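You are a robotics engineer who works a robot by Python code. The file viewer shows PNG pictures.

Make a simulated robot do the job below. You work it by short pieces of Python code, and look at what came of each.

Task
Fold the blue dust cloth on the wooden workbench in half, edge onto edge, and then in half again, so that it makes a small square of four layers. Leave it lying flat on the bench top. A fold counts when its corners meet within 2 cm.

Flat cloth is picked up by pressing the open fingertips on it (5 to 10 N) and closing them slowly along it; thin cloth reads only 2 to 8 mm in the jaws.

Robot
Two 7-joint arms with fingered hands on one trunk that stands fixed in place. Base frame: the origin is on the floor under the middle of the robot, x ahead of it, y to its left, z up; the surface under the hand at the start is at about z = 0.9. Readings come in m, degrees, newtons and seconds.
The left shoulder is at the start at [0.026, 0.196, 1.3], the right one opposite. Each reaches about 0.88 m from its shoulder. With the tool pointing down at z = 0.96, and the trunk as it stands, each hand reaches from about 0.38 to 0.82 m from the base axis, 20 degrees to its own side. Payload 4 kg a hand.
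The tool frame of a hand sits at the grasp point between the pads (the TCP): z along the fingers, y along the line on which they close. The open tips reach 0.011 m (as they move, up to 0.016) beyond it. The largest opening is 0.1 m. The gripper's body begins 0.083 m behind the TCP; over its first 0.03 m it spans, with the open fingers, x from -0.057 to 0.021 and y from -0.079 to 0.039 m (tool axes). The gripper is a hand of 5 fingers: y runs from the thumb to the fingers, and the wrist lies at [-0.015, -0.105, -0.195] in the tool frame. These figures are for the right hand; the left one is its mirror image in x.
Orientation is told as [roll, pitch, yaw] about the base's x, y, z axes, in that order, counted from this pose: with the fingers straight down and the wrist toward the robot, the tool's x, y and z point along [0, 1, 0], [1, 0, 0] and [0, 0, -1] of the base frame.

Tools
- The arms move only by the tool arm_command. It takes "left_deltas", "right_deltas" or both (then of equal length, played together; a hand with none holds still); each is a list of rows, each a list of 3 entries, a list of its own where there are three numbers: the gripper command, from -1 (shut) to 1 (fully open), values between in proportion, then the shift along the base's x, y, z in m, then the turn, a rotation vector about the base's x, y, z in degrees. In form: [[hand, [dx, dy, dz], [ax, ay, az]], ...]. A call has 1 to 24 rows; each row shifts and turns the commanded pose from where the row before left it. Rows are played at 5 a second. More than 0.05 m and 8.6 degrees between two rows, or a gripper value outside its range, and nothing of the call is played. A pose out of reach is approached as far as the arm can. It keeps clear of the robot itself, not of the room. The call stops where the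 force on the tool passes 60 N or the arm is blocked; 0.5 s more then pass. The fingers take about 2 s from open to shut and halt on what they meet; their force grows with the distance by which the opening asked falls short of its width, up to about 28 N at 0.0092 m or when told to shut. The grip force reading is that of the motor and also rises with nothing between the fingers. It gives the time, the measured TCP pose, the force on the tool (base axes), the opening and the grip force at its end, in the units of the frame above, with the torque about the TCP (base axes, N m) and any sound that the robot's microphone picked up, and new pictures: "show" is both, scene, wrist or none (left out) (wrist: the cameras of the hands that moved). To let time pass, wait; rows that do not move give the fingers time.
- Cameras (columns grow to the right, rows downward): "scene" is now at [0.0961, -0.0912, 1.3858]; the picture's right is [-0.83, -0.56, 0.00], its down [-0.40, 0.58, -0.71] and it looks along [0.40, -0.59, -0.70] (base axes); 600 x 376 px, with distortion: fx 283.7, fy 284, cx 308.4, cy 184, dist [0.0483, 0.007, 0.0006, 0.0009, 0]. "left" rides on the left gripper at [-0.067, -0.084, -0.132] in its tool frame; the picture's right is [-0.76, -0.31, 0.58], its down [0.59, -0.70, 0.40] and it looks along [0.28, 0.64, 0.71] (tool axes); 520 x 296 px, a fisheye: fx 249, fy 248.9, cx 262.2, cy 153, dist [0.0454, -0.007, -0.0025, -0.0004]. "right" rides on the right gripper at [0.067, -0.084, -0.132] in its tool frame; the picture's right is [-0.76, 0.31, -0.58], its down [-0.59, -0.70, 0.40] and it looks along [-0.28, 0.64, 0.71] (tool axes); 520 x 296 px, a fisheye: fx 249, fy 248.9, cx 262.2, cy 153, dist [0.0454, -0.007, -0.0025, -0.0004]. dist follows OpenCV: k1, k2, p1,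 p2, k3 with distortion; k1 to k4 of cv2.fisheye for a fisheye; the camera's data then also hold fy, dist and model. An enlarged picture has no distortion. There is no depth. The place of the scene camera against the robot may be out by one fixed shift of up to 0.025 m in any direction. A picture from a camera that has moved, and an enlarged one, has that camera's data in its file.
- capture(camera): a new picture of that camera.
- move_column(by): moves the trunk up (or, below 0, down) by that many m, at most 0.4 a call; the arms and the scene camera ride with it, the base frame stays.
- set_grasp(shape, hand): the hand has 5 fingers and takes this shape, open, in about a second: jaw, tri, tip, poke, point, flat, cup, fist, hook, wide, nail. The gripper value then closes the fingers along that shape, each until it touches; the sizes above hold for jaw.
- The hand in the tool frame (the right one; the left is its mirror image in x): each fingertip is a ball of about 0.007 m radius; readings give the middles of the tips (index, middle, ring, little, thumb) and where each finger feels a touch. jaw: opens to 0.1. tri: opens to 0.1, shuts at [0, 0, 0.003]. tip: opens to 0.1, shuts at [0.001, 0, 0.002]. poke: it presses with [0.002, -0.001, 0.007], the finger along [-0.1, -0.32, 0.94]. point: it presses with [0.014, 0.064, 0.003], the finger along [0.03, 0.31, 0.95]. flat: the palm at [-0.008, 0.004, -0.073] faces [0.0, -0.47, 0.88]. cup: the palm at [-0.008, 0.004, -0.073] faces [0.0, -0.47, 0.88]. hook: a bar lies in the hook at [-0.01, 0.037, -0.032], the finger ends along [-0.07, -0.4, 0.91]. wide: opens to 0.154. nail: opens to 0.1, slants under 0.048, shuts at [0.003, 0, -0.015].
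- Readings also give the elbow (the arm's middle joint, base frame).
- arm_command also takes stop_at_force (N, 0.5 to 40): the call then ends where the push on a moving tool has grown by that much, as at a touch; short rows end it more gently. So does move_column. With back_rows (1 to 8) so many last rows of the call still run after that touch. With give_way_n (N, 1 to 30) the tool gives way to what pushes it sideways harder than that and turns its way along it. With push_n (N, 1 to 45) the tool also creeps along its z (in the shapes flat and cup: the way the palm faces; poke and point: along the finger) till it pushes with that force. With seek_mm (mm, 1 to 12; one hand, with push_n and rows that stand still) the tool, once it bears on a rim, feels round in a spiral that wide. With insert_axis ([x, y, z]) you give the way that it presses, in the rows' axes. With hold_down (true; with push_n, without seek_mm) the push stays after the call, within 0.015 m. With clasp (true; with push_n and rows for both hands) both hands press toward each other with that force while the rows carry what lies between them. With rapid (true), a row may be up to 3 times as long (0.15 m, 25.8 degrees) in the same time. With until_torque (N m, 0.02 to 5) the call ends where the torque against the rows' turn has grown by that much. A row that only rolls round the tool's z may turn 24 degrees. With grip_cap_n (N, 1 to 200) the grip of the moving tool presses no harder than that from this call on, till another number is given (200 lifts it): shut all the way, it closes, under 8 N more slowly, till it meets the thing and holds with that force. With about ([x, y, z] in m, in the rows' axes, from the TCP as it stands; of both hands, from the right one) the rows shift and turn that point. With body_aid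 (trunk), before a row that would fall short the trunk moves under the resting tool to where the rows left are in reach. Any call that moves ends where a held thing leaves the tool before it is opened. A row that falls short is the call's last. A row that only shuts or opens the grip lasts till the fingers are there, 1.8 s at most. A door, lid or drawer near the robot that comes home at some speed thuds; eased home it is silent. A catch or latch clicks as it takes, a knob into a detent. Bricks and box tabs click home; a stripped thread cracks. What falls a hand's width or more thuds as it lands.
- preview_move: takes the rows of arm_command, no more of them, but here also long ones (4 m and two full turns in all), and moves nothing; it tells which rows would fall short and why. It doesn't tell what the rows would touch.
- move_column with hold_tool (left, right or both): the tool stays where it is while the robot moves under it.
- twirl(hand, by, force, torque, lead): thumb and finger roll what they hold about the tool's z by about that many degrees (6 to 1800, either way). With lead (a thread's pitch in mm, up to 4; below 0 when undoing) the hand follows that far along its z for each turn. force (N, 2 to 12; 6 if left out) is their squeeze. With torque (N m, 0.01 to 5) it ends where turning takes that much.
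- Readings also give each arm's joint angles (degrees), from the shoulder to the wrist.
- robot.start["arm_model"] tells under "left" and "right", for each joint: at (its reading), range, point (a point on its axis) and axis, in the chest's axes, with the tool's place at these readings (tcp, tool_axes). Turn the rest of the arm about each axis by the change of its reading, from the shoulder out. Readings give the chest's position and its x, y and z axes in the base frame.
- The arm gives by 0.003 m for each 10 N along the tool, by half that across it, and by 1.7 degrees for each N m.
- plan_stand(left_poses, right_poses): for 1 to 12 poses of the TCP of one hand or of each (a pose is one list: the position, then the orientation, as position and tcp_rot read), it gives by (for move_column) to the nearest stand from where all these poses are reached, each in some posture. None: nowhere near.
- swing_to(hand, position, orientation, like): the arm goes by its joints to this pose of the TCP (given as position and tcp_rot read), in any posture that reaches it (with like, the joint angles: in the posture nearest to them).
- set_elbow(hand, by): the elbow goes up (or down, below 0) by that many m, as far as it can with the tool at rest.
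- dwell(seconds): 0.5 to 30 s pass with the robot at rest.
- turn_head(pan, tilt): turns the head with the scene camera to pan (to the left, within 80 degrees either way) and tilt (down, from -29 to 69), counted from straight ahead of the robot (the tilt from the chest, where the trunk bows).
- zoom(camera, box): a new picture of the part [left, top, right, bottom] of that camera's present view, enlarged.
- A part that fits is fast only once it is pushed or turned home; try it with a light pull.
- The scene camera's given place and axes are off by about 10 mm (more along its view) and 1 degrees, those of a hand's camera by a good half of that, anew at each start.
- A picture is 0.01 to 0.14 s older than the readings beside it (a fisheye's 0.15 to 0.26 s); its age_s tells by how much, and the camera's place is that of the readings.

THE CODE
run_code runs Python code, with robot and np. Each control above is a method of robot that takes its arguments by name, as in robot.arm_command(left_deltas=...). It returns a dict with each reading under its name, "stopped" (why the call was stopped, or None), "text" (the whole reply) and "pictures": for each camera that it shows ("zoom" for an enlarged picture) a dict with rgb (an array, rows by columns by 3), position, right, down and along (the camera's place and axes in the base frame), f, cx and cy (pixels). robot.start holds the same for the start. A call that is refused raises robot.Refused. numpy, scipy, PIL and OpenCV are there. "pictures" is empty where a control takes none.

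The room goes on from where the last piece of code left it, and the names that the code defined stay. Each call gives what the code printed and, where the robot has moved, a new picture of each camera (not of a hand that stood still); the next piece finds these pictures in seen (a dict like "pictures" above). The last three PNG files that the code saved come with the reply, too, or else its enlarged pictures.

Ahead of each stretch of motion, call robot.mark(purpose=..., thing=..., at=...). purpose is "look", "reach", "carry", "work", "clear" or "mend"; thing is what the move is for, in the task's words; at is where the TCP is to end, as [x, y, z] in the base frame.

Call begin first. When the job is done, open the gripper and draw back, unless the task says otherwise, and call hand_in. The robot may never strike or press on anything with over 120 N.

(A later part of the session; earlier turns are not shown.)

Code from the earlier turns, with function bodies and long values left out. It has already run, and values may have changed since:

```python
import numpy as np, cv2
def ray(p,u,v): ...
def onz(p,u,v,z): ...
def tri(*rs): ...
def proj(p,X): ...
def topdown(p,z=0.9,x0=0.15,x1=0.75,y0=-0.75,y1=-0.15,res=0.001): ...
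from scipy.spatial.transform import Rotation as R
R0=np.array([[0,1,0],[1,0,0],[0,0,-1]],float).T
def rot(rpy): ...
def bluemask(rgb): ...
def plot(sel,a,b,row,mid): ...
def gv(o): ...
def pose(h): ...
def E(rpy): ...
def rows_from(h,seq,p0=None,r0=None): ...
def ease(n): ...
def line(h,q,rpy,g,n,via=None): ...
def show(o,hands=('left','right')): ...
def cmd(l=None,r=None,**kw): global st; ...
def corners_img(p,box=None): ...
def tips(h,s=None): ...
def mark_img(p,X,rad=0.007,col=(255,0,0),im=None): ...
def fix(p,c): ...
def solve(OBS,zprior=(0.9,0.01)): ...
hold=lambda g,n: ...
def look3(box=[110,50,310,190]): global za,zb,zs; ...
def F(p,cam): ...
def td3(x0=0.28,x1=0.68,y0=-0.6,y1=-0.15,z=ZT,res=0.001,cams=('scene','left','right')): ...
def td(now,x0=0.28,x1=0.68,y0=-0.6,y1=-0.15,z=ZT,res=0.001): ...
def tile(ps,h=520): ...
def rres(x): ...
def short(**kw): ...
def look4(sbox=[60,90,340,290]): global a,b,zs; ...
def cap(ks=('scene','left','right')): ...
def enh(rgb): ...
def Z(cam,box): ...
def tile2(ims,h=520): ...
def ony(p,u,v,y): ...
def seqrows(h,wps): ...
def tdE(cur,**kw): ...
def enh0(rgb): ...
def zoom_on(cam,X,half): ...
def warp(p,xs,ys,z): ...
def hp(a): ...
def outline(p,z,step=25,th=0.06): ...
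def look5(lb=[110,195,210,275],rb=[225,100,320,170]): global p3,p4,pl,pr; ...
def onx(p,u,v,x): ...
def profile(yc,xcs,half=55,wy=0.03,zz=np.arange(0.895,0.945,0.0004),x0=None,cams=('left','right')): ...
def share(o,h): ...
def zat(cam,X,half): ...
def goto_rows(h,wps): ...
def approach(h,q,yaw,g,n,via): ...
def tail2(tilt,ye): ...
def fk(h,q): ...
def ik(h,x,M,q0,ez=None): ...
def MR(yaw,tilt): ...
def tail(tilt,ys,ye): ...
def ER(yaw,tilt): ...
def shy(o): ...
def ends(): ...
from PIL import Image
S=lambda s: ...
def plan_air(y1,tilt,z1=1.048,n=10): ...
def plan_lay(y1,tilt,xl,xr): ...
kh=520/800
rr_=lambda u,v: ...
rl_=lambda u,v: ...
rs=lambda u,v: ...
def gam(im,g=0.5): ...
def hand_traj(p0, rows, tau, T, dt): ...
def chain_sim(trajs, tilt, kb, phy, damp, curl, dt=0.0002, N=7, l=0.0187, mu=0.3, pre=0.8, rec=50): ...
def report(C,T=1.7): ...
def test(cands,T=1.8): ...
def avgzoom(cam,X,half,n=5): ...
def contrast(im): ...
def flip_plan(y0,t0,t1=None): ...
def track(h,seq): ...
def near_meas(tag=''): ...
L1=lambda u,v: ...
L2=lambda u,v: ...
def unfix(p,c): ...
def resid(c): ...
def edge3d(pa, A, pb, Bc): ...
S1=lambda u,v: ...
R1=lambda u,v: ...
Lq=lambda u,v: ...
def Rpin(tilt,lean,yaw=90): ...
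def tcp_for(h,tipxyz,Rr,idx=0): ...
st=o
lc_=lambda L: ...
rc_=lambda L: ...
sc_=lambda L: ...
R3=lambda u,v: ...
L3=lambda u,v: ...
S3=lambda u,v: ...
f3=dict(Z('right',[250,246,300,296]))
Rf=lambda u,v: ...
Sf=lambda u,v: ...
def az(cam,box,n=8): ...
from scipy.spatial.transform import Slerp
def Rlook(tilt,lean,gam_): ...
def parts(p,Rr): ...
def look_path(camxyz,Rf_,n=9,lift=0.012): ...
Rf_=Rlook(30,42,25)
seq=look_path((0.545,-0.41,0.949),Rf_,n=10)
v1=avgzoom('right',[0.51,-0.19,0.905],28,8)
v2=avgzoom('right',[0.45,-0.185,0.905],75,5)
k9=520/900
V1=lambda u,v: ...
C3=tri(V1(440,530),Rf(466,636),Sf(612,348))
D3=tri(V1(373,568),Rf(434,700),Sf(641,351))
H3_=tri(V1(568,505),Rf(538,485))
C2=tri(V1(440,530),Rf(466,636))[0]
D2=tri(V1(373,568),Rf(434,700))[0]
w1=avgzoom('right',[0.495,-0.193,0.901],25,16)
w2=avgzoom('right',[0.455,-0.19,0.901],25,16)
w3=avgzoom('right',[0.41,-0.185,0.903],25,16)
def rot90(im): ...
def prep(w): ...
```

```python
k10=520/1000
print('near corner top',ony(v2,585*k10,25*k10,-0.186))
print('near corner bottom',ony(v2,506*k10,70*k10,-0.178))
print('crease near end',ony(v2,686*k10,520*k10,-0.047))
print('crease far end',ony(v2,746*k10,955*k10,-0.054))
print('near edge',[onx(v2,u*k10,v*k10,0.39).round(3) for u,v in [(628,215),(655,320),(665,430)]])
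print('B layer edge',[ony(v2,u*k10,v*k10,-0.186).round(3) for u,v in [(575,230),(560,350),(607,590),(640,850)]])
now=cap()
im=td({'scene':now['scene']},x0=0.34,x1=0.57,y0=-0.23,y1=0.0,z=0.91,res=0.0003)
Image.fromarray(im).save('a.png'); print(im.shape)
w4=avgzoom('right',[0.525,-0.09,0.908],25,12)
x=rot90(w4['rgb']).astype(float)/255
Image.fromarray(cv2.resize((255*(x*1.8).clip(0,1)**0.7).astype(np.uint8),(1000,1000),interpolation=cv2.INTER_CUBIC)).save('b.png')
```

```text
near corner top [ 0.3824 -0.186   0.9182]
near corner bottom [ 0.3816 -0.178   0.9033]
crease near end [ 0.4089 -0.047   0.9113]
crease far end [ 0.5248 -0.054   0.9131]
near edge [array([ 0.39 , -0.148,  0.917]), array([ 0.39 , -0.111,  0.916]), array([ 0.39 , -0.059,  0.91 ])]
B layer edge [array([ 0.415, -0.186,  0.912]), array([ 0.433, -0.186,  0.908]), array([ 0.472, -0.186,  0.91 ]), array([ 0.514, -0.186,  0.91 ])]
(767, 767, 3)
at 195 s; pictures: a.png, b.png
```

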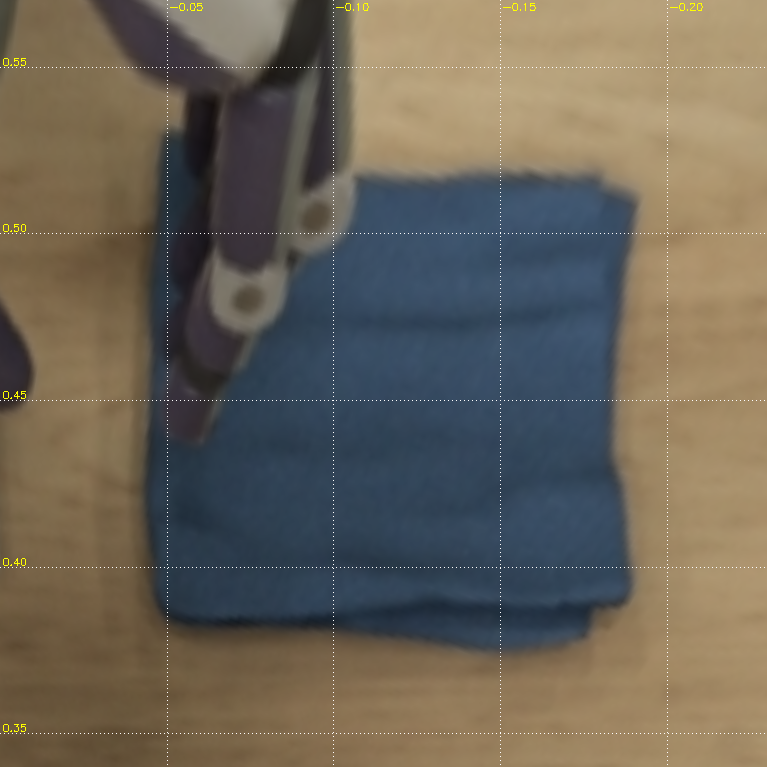

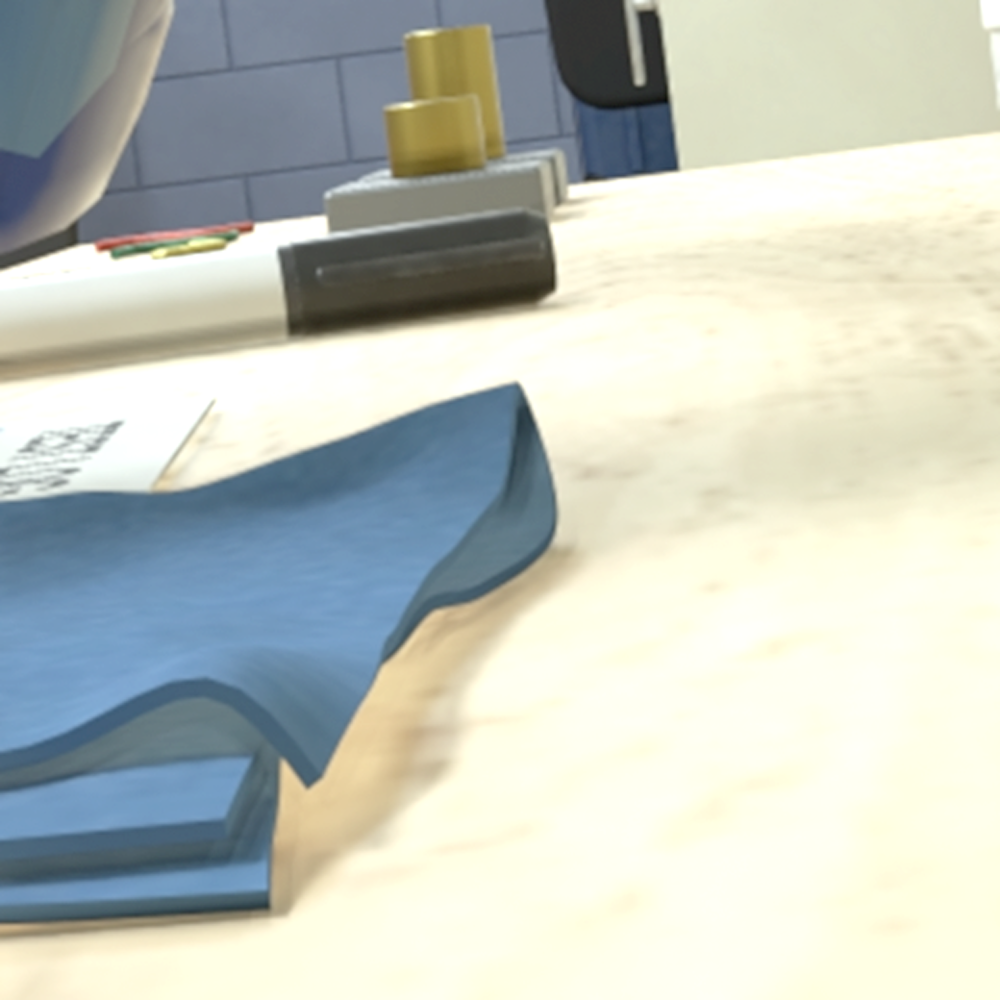

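```python
Hh,Ww=w4['rgb'].shape[:2]
def unrot(x,y):  # rot90 ccw picture (1000 px) -> original pixel
    xr,yr=x*Hh/1000,y*Ww/1000
    return Ww-1-yr, xr
for x,y in [(553,535),(520,572),(475,600),(435,612),(410,635),(385,662)]:
    u,v=unrot(x,y); print((x,y),[onz(w4,u,v,z).round(4) for z in (0.8985,0.900,0.902)])
u,v=unrot(270,908); print('D',[onz(w4,u,v,z).round(4) for z in (0.8985,0.900)])
u,v=unrot(280,760); print('D far edge',[onz(w4,u,v,z).round(4) for z in (0.8985,0.900,0.902)])
for x,y in [(570,550),(470,670),(440,760),(290,905)]:
    u,v=unrot(x,y); print('shadow',onz(w4,u,v,0.899).round(4))
x=rot90(w4['rgb']).astype(float)/255
crop=x[int(0.5*Hh):int(0.95*Hh),int(0.15*Ww):int(0.62*Ww)]
Image.fromarray(cv2.resize((255*(crop*1.45).clip(0,1)**0.8).astype(np.uint8),None,fx=4,fy=4,interpolation=cv2.INTER_CUBIC)).save('b.png')
```

```text
(553, 535) [array([ 0.5264, -0.0495,  0.8985]), array([ 0.527 , -0.0611,  0.9   ]), array([ 0.5279, -0.0765,  0.902 ])]
(520, 572) [array([ 0.5243, -0.0716,  0.8985]), array([ 0.525 , -0.0824,  0.9   ]), array([ 0.5259, -0.0969,  0.902 ])]
(475, 600) [array([ 0.5211, -0.0851,  0.8985]), array([ 0.5219, -0.0955,  0.9   ]), array([ 0.523 , -0.1093,  0.902 ])]
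(435, 612) [array([ 0.518 , -0.089 ,  0.8985]), array([ 0.5189, -0.0993,  0.9   ]), array([ 0.5201, -0.1129,  0.902 ])]
(410, 635) [array([ 0.5167, -0.0998,  0.8985]), array([ 0.5176, -0.1097,  0.9   ]), array([ 0.5189, -0.1229,  0.902 ])]
(385, 662) [array([ 0.5157, -0.1119,  0.8985]), array([ 0.5167, -0.1214,  0.9   ]), array([ 0.518, -0.134,  0.902])]
D [array([ 0.5159, -0.1927,  0.8985]), array([ 0.5169, -0.1995,  0.9   ])]
D far edge [array([ 0.5115, -0.1478,  0.8985]), array([ 0.5126, -0.1561,  0.9   ]), array([ 0.5141, -0.1672,  0.902 ])]
shadow [ 0.5286 -0.0652  0.899 ]
shadow [ 0.5231 -0.1238  0.899 ]
shadow [ 0.5231 -0.1579  0.899 ]
shadow [ 0.5174 -0.1948  0.899 ]
at 195 s; pictures: b.png
```

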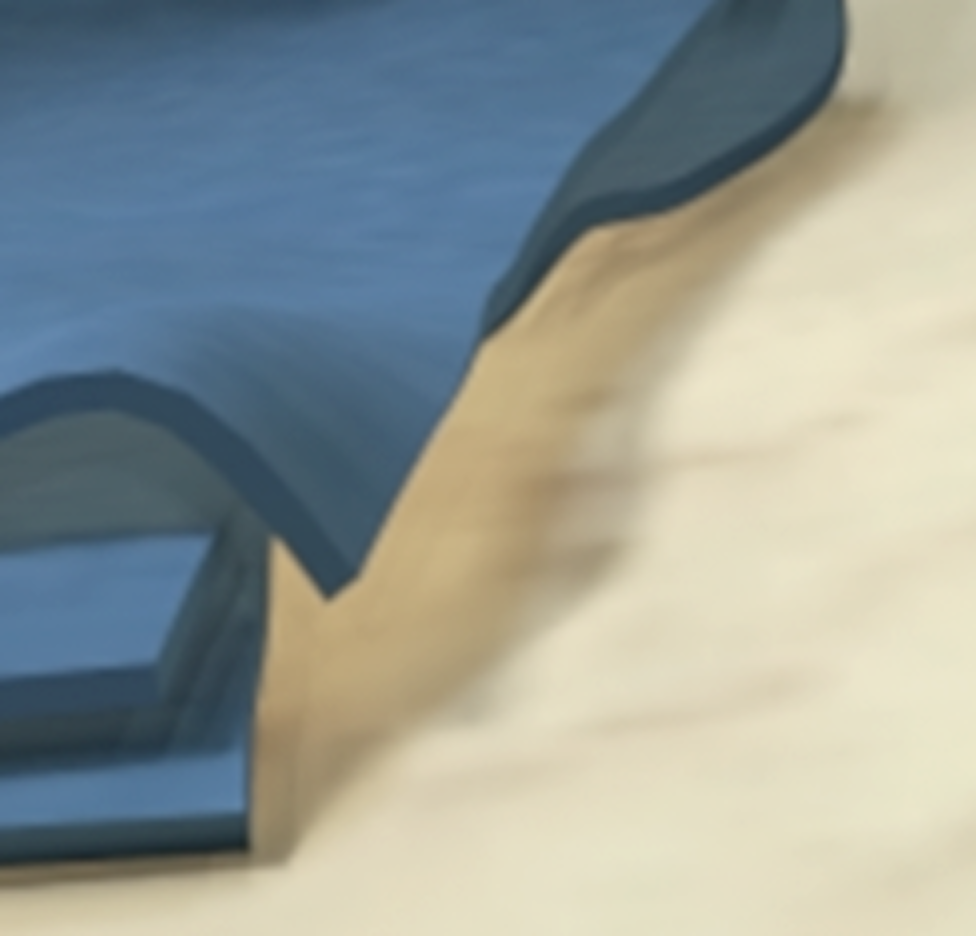

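```python
pl,rl=pose('left'); pr,rr=pose('right')
n=10; Rend=Rpin(15,10,yaw=85); pe=np.array([0.43,-0.31,1.03]); sl=Slerp([0,1],R.concatenate([rr,Rend]))
seqR=[];seqL=[]; tl=np.array([0.41,0.07,1.06])
for i in range(n):
    s=S((i+1)/n); p=pr+(pe-pr)*np.array([s,s,0.5*s+0.5*s*s]); seqR.append((1,p,sl(s)))
    seqL.append((float(min(1,gv(0.032)+0.2*(i+1))),pl+(tl-pl)*np.array([s,0.5*s+0.5*s*s,1-(1-s)**1.5]),ER(-90+20*s,3.7*(1-s))))
Lr=rows_from('left',seqL); Rr=rows_from('right',seqR)
for _,p,r_ in seqR: P_=parts(p,r_); print(p.round(3),'wrist',P_['wrist'].round(3),'cam',P_['cam'].round(3),'lowest tip',P_['tips'][:,2].min().round(3))
print(np.linalg.norm([r_[2] for r_ in Rr],axis=1).max())
pv=short(left_deltas=Lr,right_deltas=Rr); print(pv)
if 'every row is in reach' in pv:
    robot.mark(purpose='clear',thing='blue dust cloth (folded; hands draw back)',at=[0.43,-0.31,1.03])
    o=cmd(Lr,Rr)
    o=robot.set_grasp(shape='jaw',hand='right'); st=o; show(o)
    zs=avgzoom('scene',[0.45,-0.12,0.91],65,3)
    Image.fromarray(tile2([gam(zs['rgb'],0.75)],h=800)).save('a.png')
```

```text
[ 0.572 -0.244  0.941] wrist [ 0.59  -0.442  1.04 ] cam [ 0.539 -0.41   0.953] lowest tip 0.941
[ 0.561 -0.249  0.945] wrist [ 0.574 -0.445  1.048] cam [ 0.521 -0.414  0.962] lowest tip 0.945
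[ 0.545 -0.257  0.952] wrist [ 0.55  -0.45   1.061] cam [ 0.495 -0.417  0.978] lowest tip 0.952
[ 0.525 -0.266  0.962] wrist [ 0.523 -0.454  1.079] cam [ 0.464 -0.421  0.998] lowest tip 0.962
[ 0.503 -0.276  0.974] wrist [ 0.494 -0.458  1.101] cam [ 0.432 -0.423  1.023] lowest tip 0.974
[ 0.481 -0.286  0.988] wrist [ 0.467 -0.46   1.125] cam [ 0.402 -0.423  1.05 ] lowest tip 0.988
[ 0.462 -0.295  1.003] wrist [ 0.443 -0.462  1.149] cam [ 0.376 -0.422  1.077] lowest tip 1.003
[ 0.445 -0.303  1.016] wrist [ 0.424 -0.462  1.169] cam [ 0.356 -0.421  1.1  ] lowest tip 1.017
[ 0.434 -0.308  1.026] wrist [ 0.412 -0.463  1.184] cam [ 0.343 -0.42   1.117] lowest tip 1.026
[ 0.43 -0.31  1.03] wrist [ 0.408 -0.463  1.19 ] cam [ 0.338 -0.419  1.123] lowest tip 1.03
7.425086906945113
every row is in reach
t 198.1 stopped None
left [0.4093, 0.0724, 1.0625] [0.1, 0.0, -69.9] F [0.0, -0.4, 0.7] gap 0.0996 grip 0.0 q [99.9, 54.2, -72.5, 124.9, 102.5, -68.7, 3.3] elb [0.2704, 0.4578, 1.1639]
right [0.4302, -0.3095, 1.0306] [-9.2, -15.4, 87.7] F [0.6, 0.1, 0.2] gap 0.0001 grip 0.1 q [48.5, 82.8, -30.0, 105.2, 133.5, -75.5, -70.4] elb [0.1096, -0.5357, 1.114]
t 198.9 stopped None
left [0.4104, 0.072, 1.0609] [0.1, 0.0, -69.9] F [-0.4, -0.1, -0.2] gap 0.0996 grip 0.1 q [99.8, 54.2, -72.6, 124.9, 102.4, -68.6, 3.3] elb [0.2714, 0.4551, 1.1648]
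right [0.4303, -0.3093, 1.0303] [-9.2, -15.5, 87.7] F [0.7, 0.5, 0.3] gap 0.0394 grip 0.0 q [48.5, 82.7, -30.0, 105.2, 133.5, -75.5, -70.4] elb [0.1096, -0.5357, 1.114]
at 199 s; pictures: scene, right, left, a.png
```

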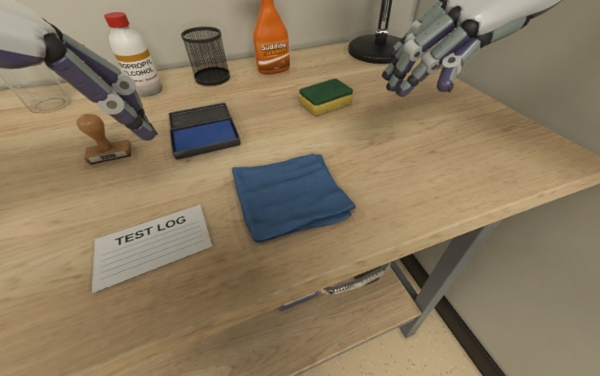

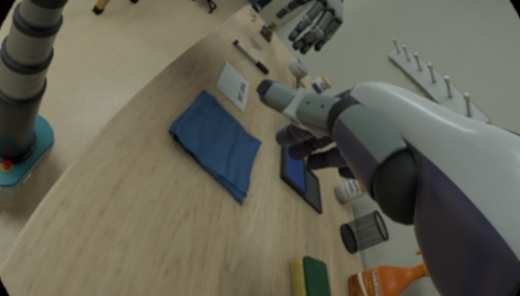

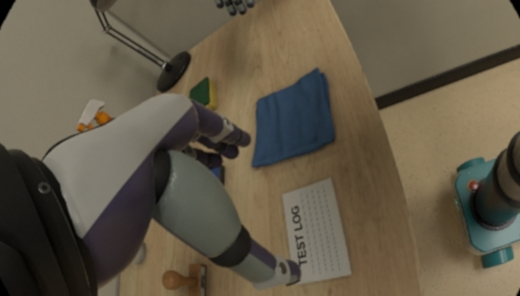

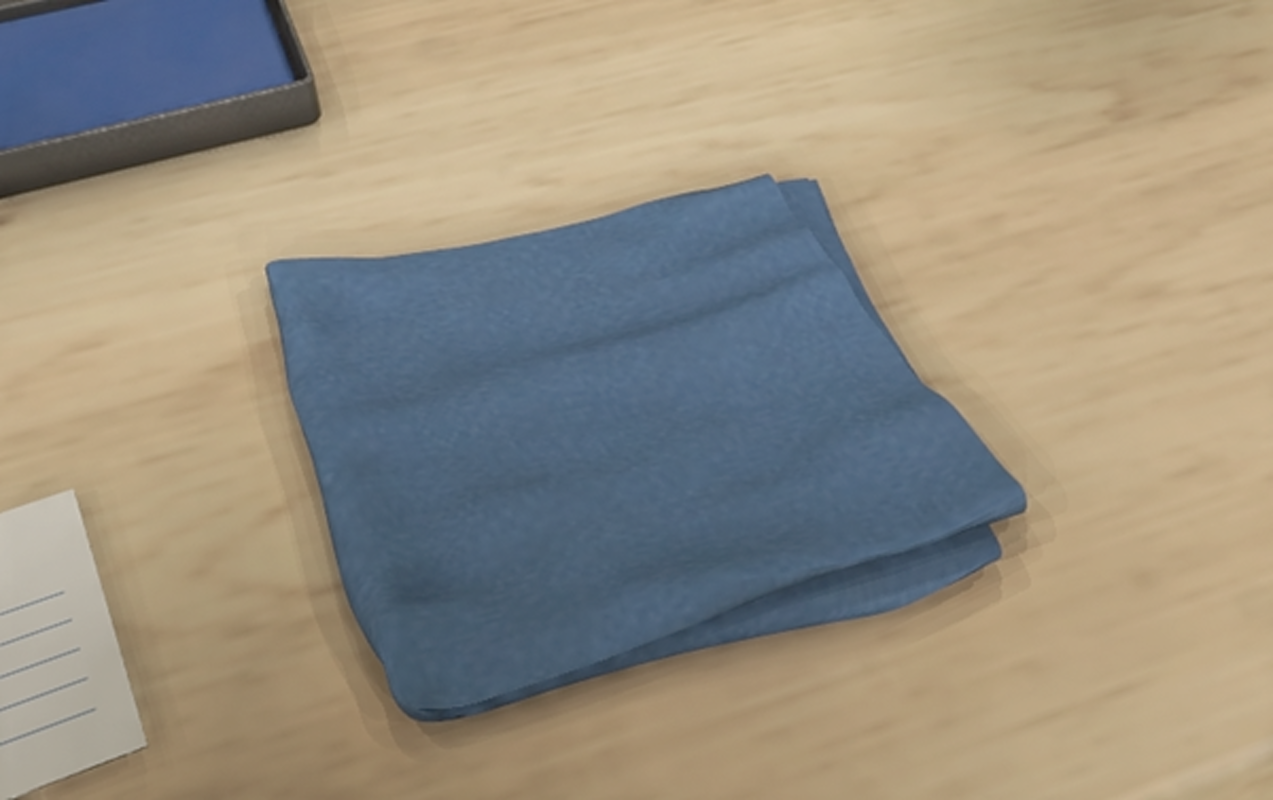

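```python
o=robot.dwell(seconds=2.0); st=o; show(o); print(o['right_fingertips'],o['right_shape'])
now=cap()
zs2=avgzoom('scene',[0.45,-0.12,0.91],65,3)
print('mean change',np.abs(zs2['rgb'].astype(float)-zs['rgb'].astype(float)).mean())
zr=avgzoom('right',[0.45,-0.13,0.905],62,4)
Image.fromarray(tile2([gam(now['right']['rgb'],0.7),gam(zr['rgb'],0.6)],h=680)).save('a.png')
Image.fromarray(tile2([now['scene']['rgb']],h=752)).save('b.png')
```

```text
t 203.4 stopped None
left [0.4104, 0.072, 1.0609] [0.1, 0.0, -69.9] F [-0.7, 0.0, -0.2] gap 0.0996 grip 0.1 q [99.8, 54.2, -72.6, 124.9, 102.4, -68.6, 3.3] elb [0.2714, 0.4551, 1.1648]
right [0.4303, -0.3093, 1.0304] [-9.2, -15.5, 87.7] F [-0.4, 0.5, 0.6] gap 0.042 grip 0.0 q [48.5, 82.8, -30.0, 105.2, 133.5, -75.5, -70.4] elb [0.1096, -0.5357, 1.114]
[[0.0068, 0.0561, -0.0003], [-0.0111, 0.0562, 0.0045], [-0.0286, 0.0584, -0.0004], [-0.0427, 0.0534, -0.0211], [0.038, 0.041, -0.0315]] jaw
mean change 0.5061567933981727
at 205 s; pictures: scene, a.png, b.png
```

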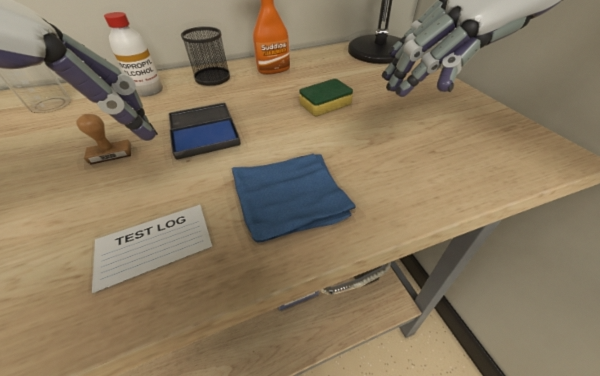

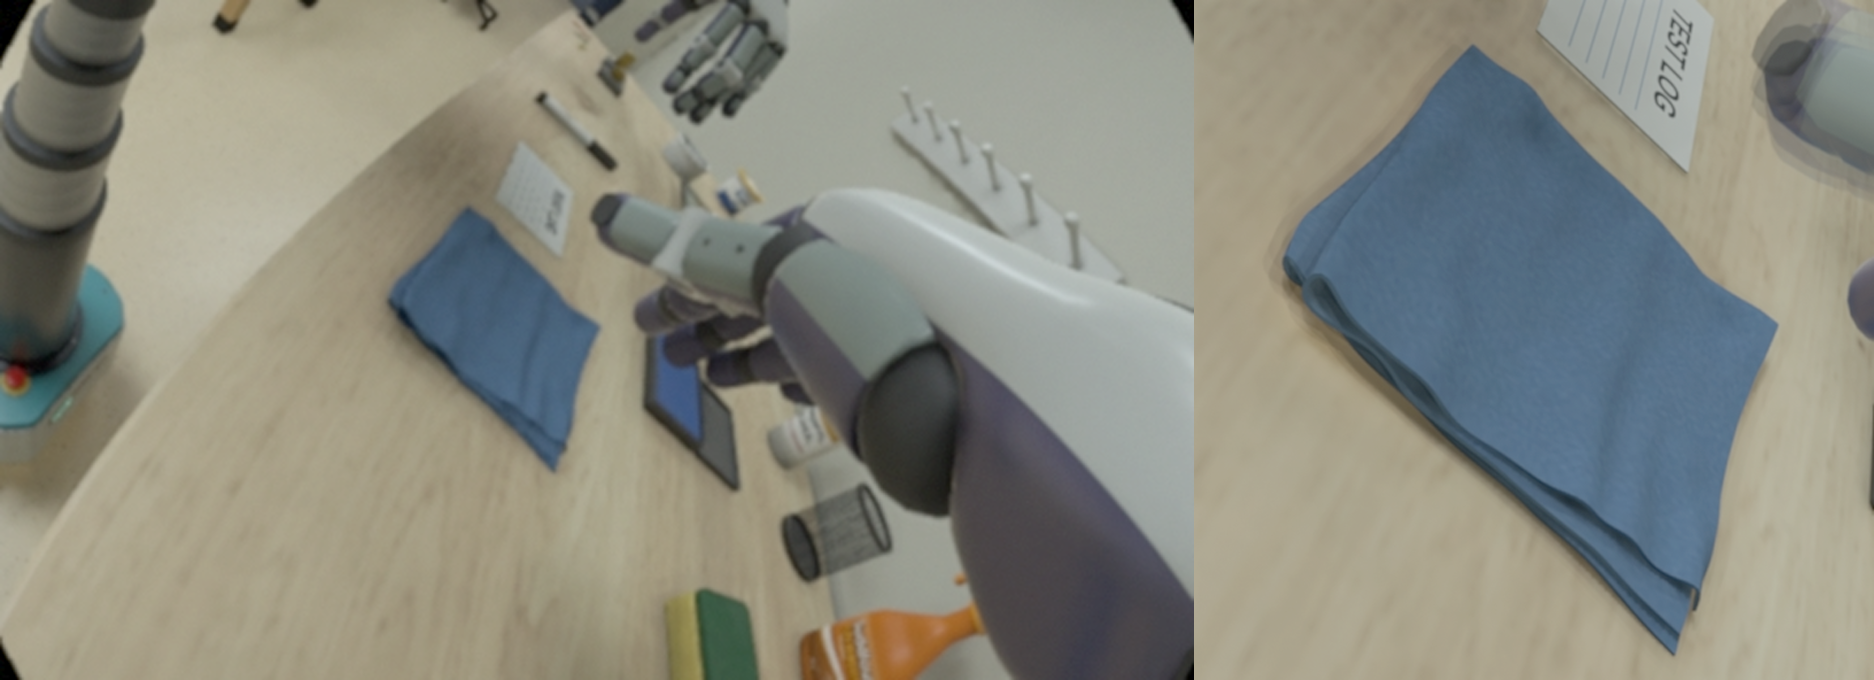

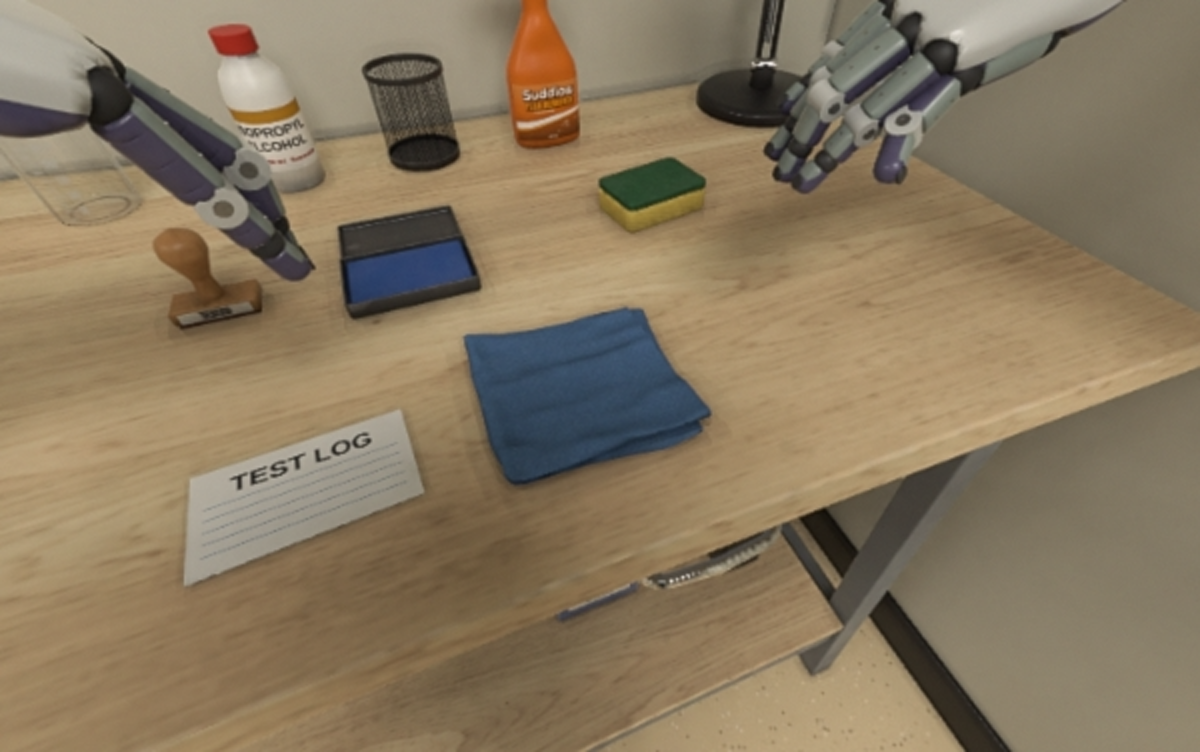

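```python
robot.mark(purpose='mend',thing='right hand (thumb did not open)',at=[0.43,-0.31,1.03])
o=robot.set_grasp(shape='flat',hand='right'); st=o; print(o['right_fingertips'],o['right_finger_gap'],o['stopped'])
o=robot.set_grasp(shape='jaw',hand='right'); st=o; print(o['right_fingertips'],o['right_finger_gap'],o['stopped'])
show(o)
```

```text
[[0.011, 0.0904, -0.0256], [-0.0097, 0.0973, -0.0174], [-0.0319, 0.0893, -0.0214], [-0.054, 0.0684, -0.0335], [0.0506, 0.0494, -0.041]] 0.0001 None
[[0.0061, 0.0571, -0.0016], [-0.0105, 0.062, 0.0026], [-0.0279, 0.0606, -0.0006], [-0.0456, 0.057, -0.0231], [0.0082, -0.0498, 0.0063]] 0.1001 None
t 206.4 stopped None
left [0.4104, 0.072, 1.0609] [0.1, 0.0, -69.9] F [-0.1, -0.5, -0.5] gap 0.0996 grip 0.1 q [99.8, 54.2, -72.6, 124.9, 102.4, -68.6, 3.3] elb [0.2714, 0.4551, 1.1648]
right [0.4303, -0.3094, 1.0303] [-9.2, -15.5, 87.7] F [-0.3, -0.7, -0.2] gap 0.1001 grip 0.0 q [48.5, 82.8, -30.0, 105.2, 133.5, -75.5, -70.4] elb [0.1096, -0.5357, 1.114]
at 206 s; pictures: scene, right
```

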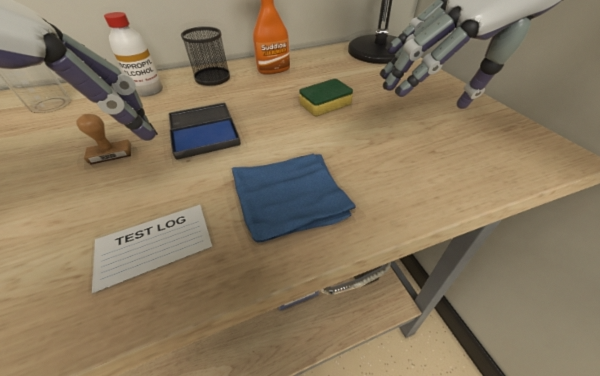

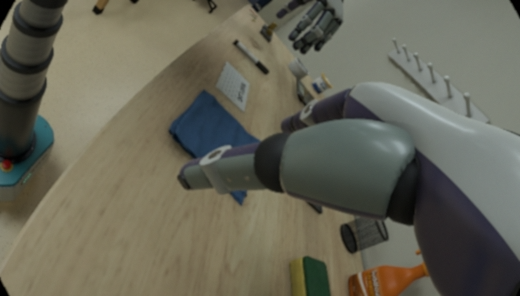

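Request:
hand_in()

```text
Handed in.
```

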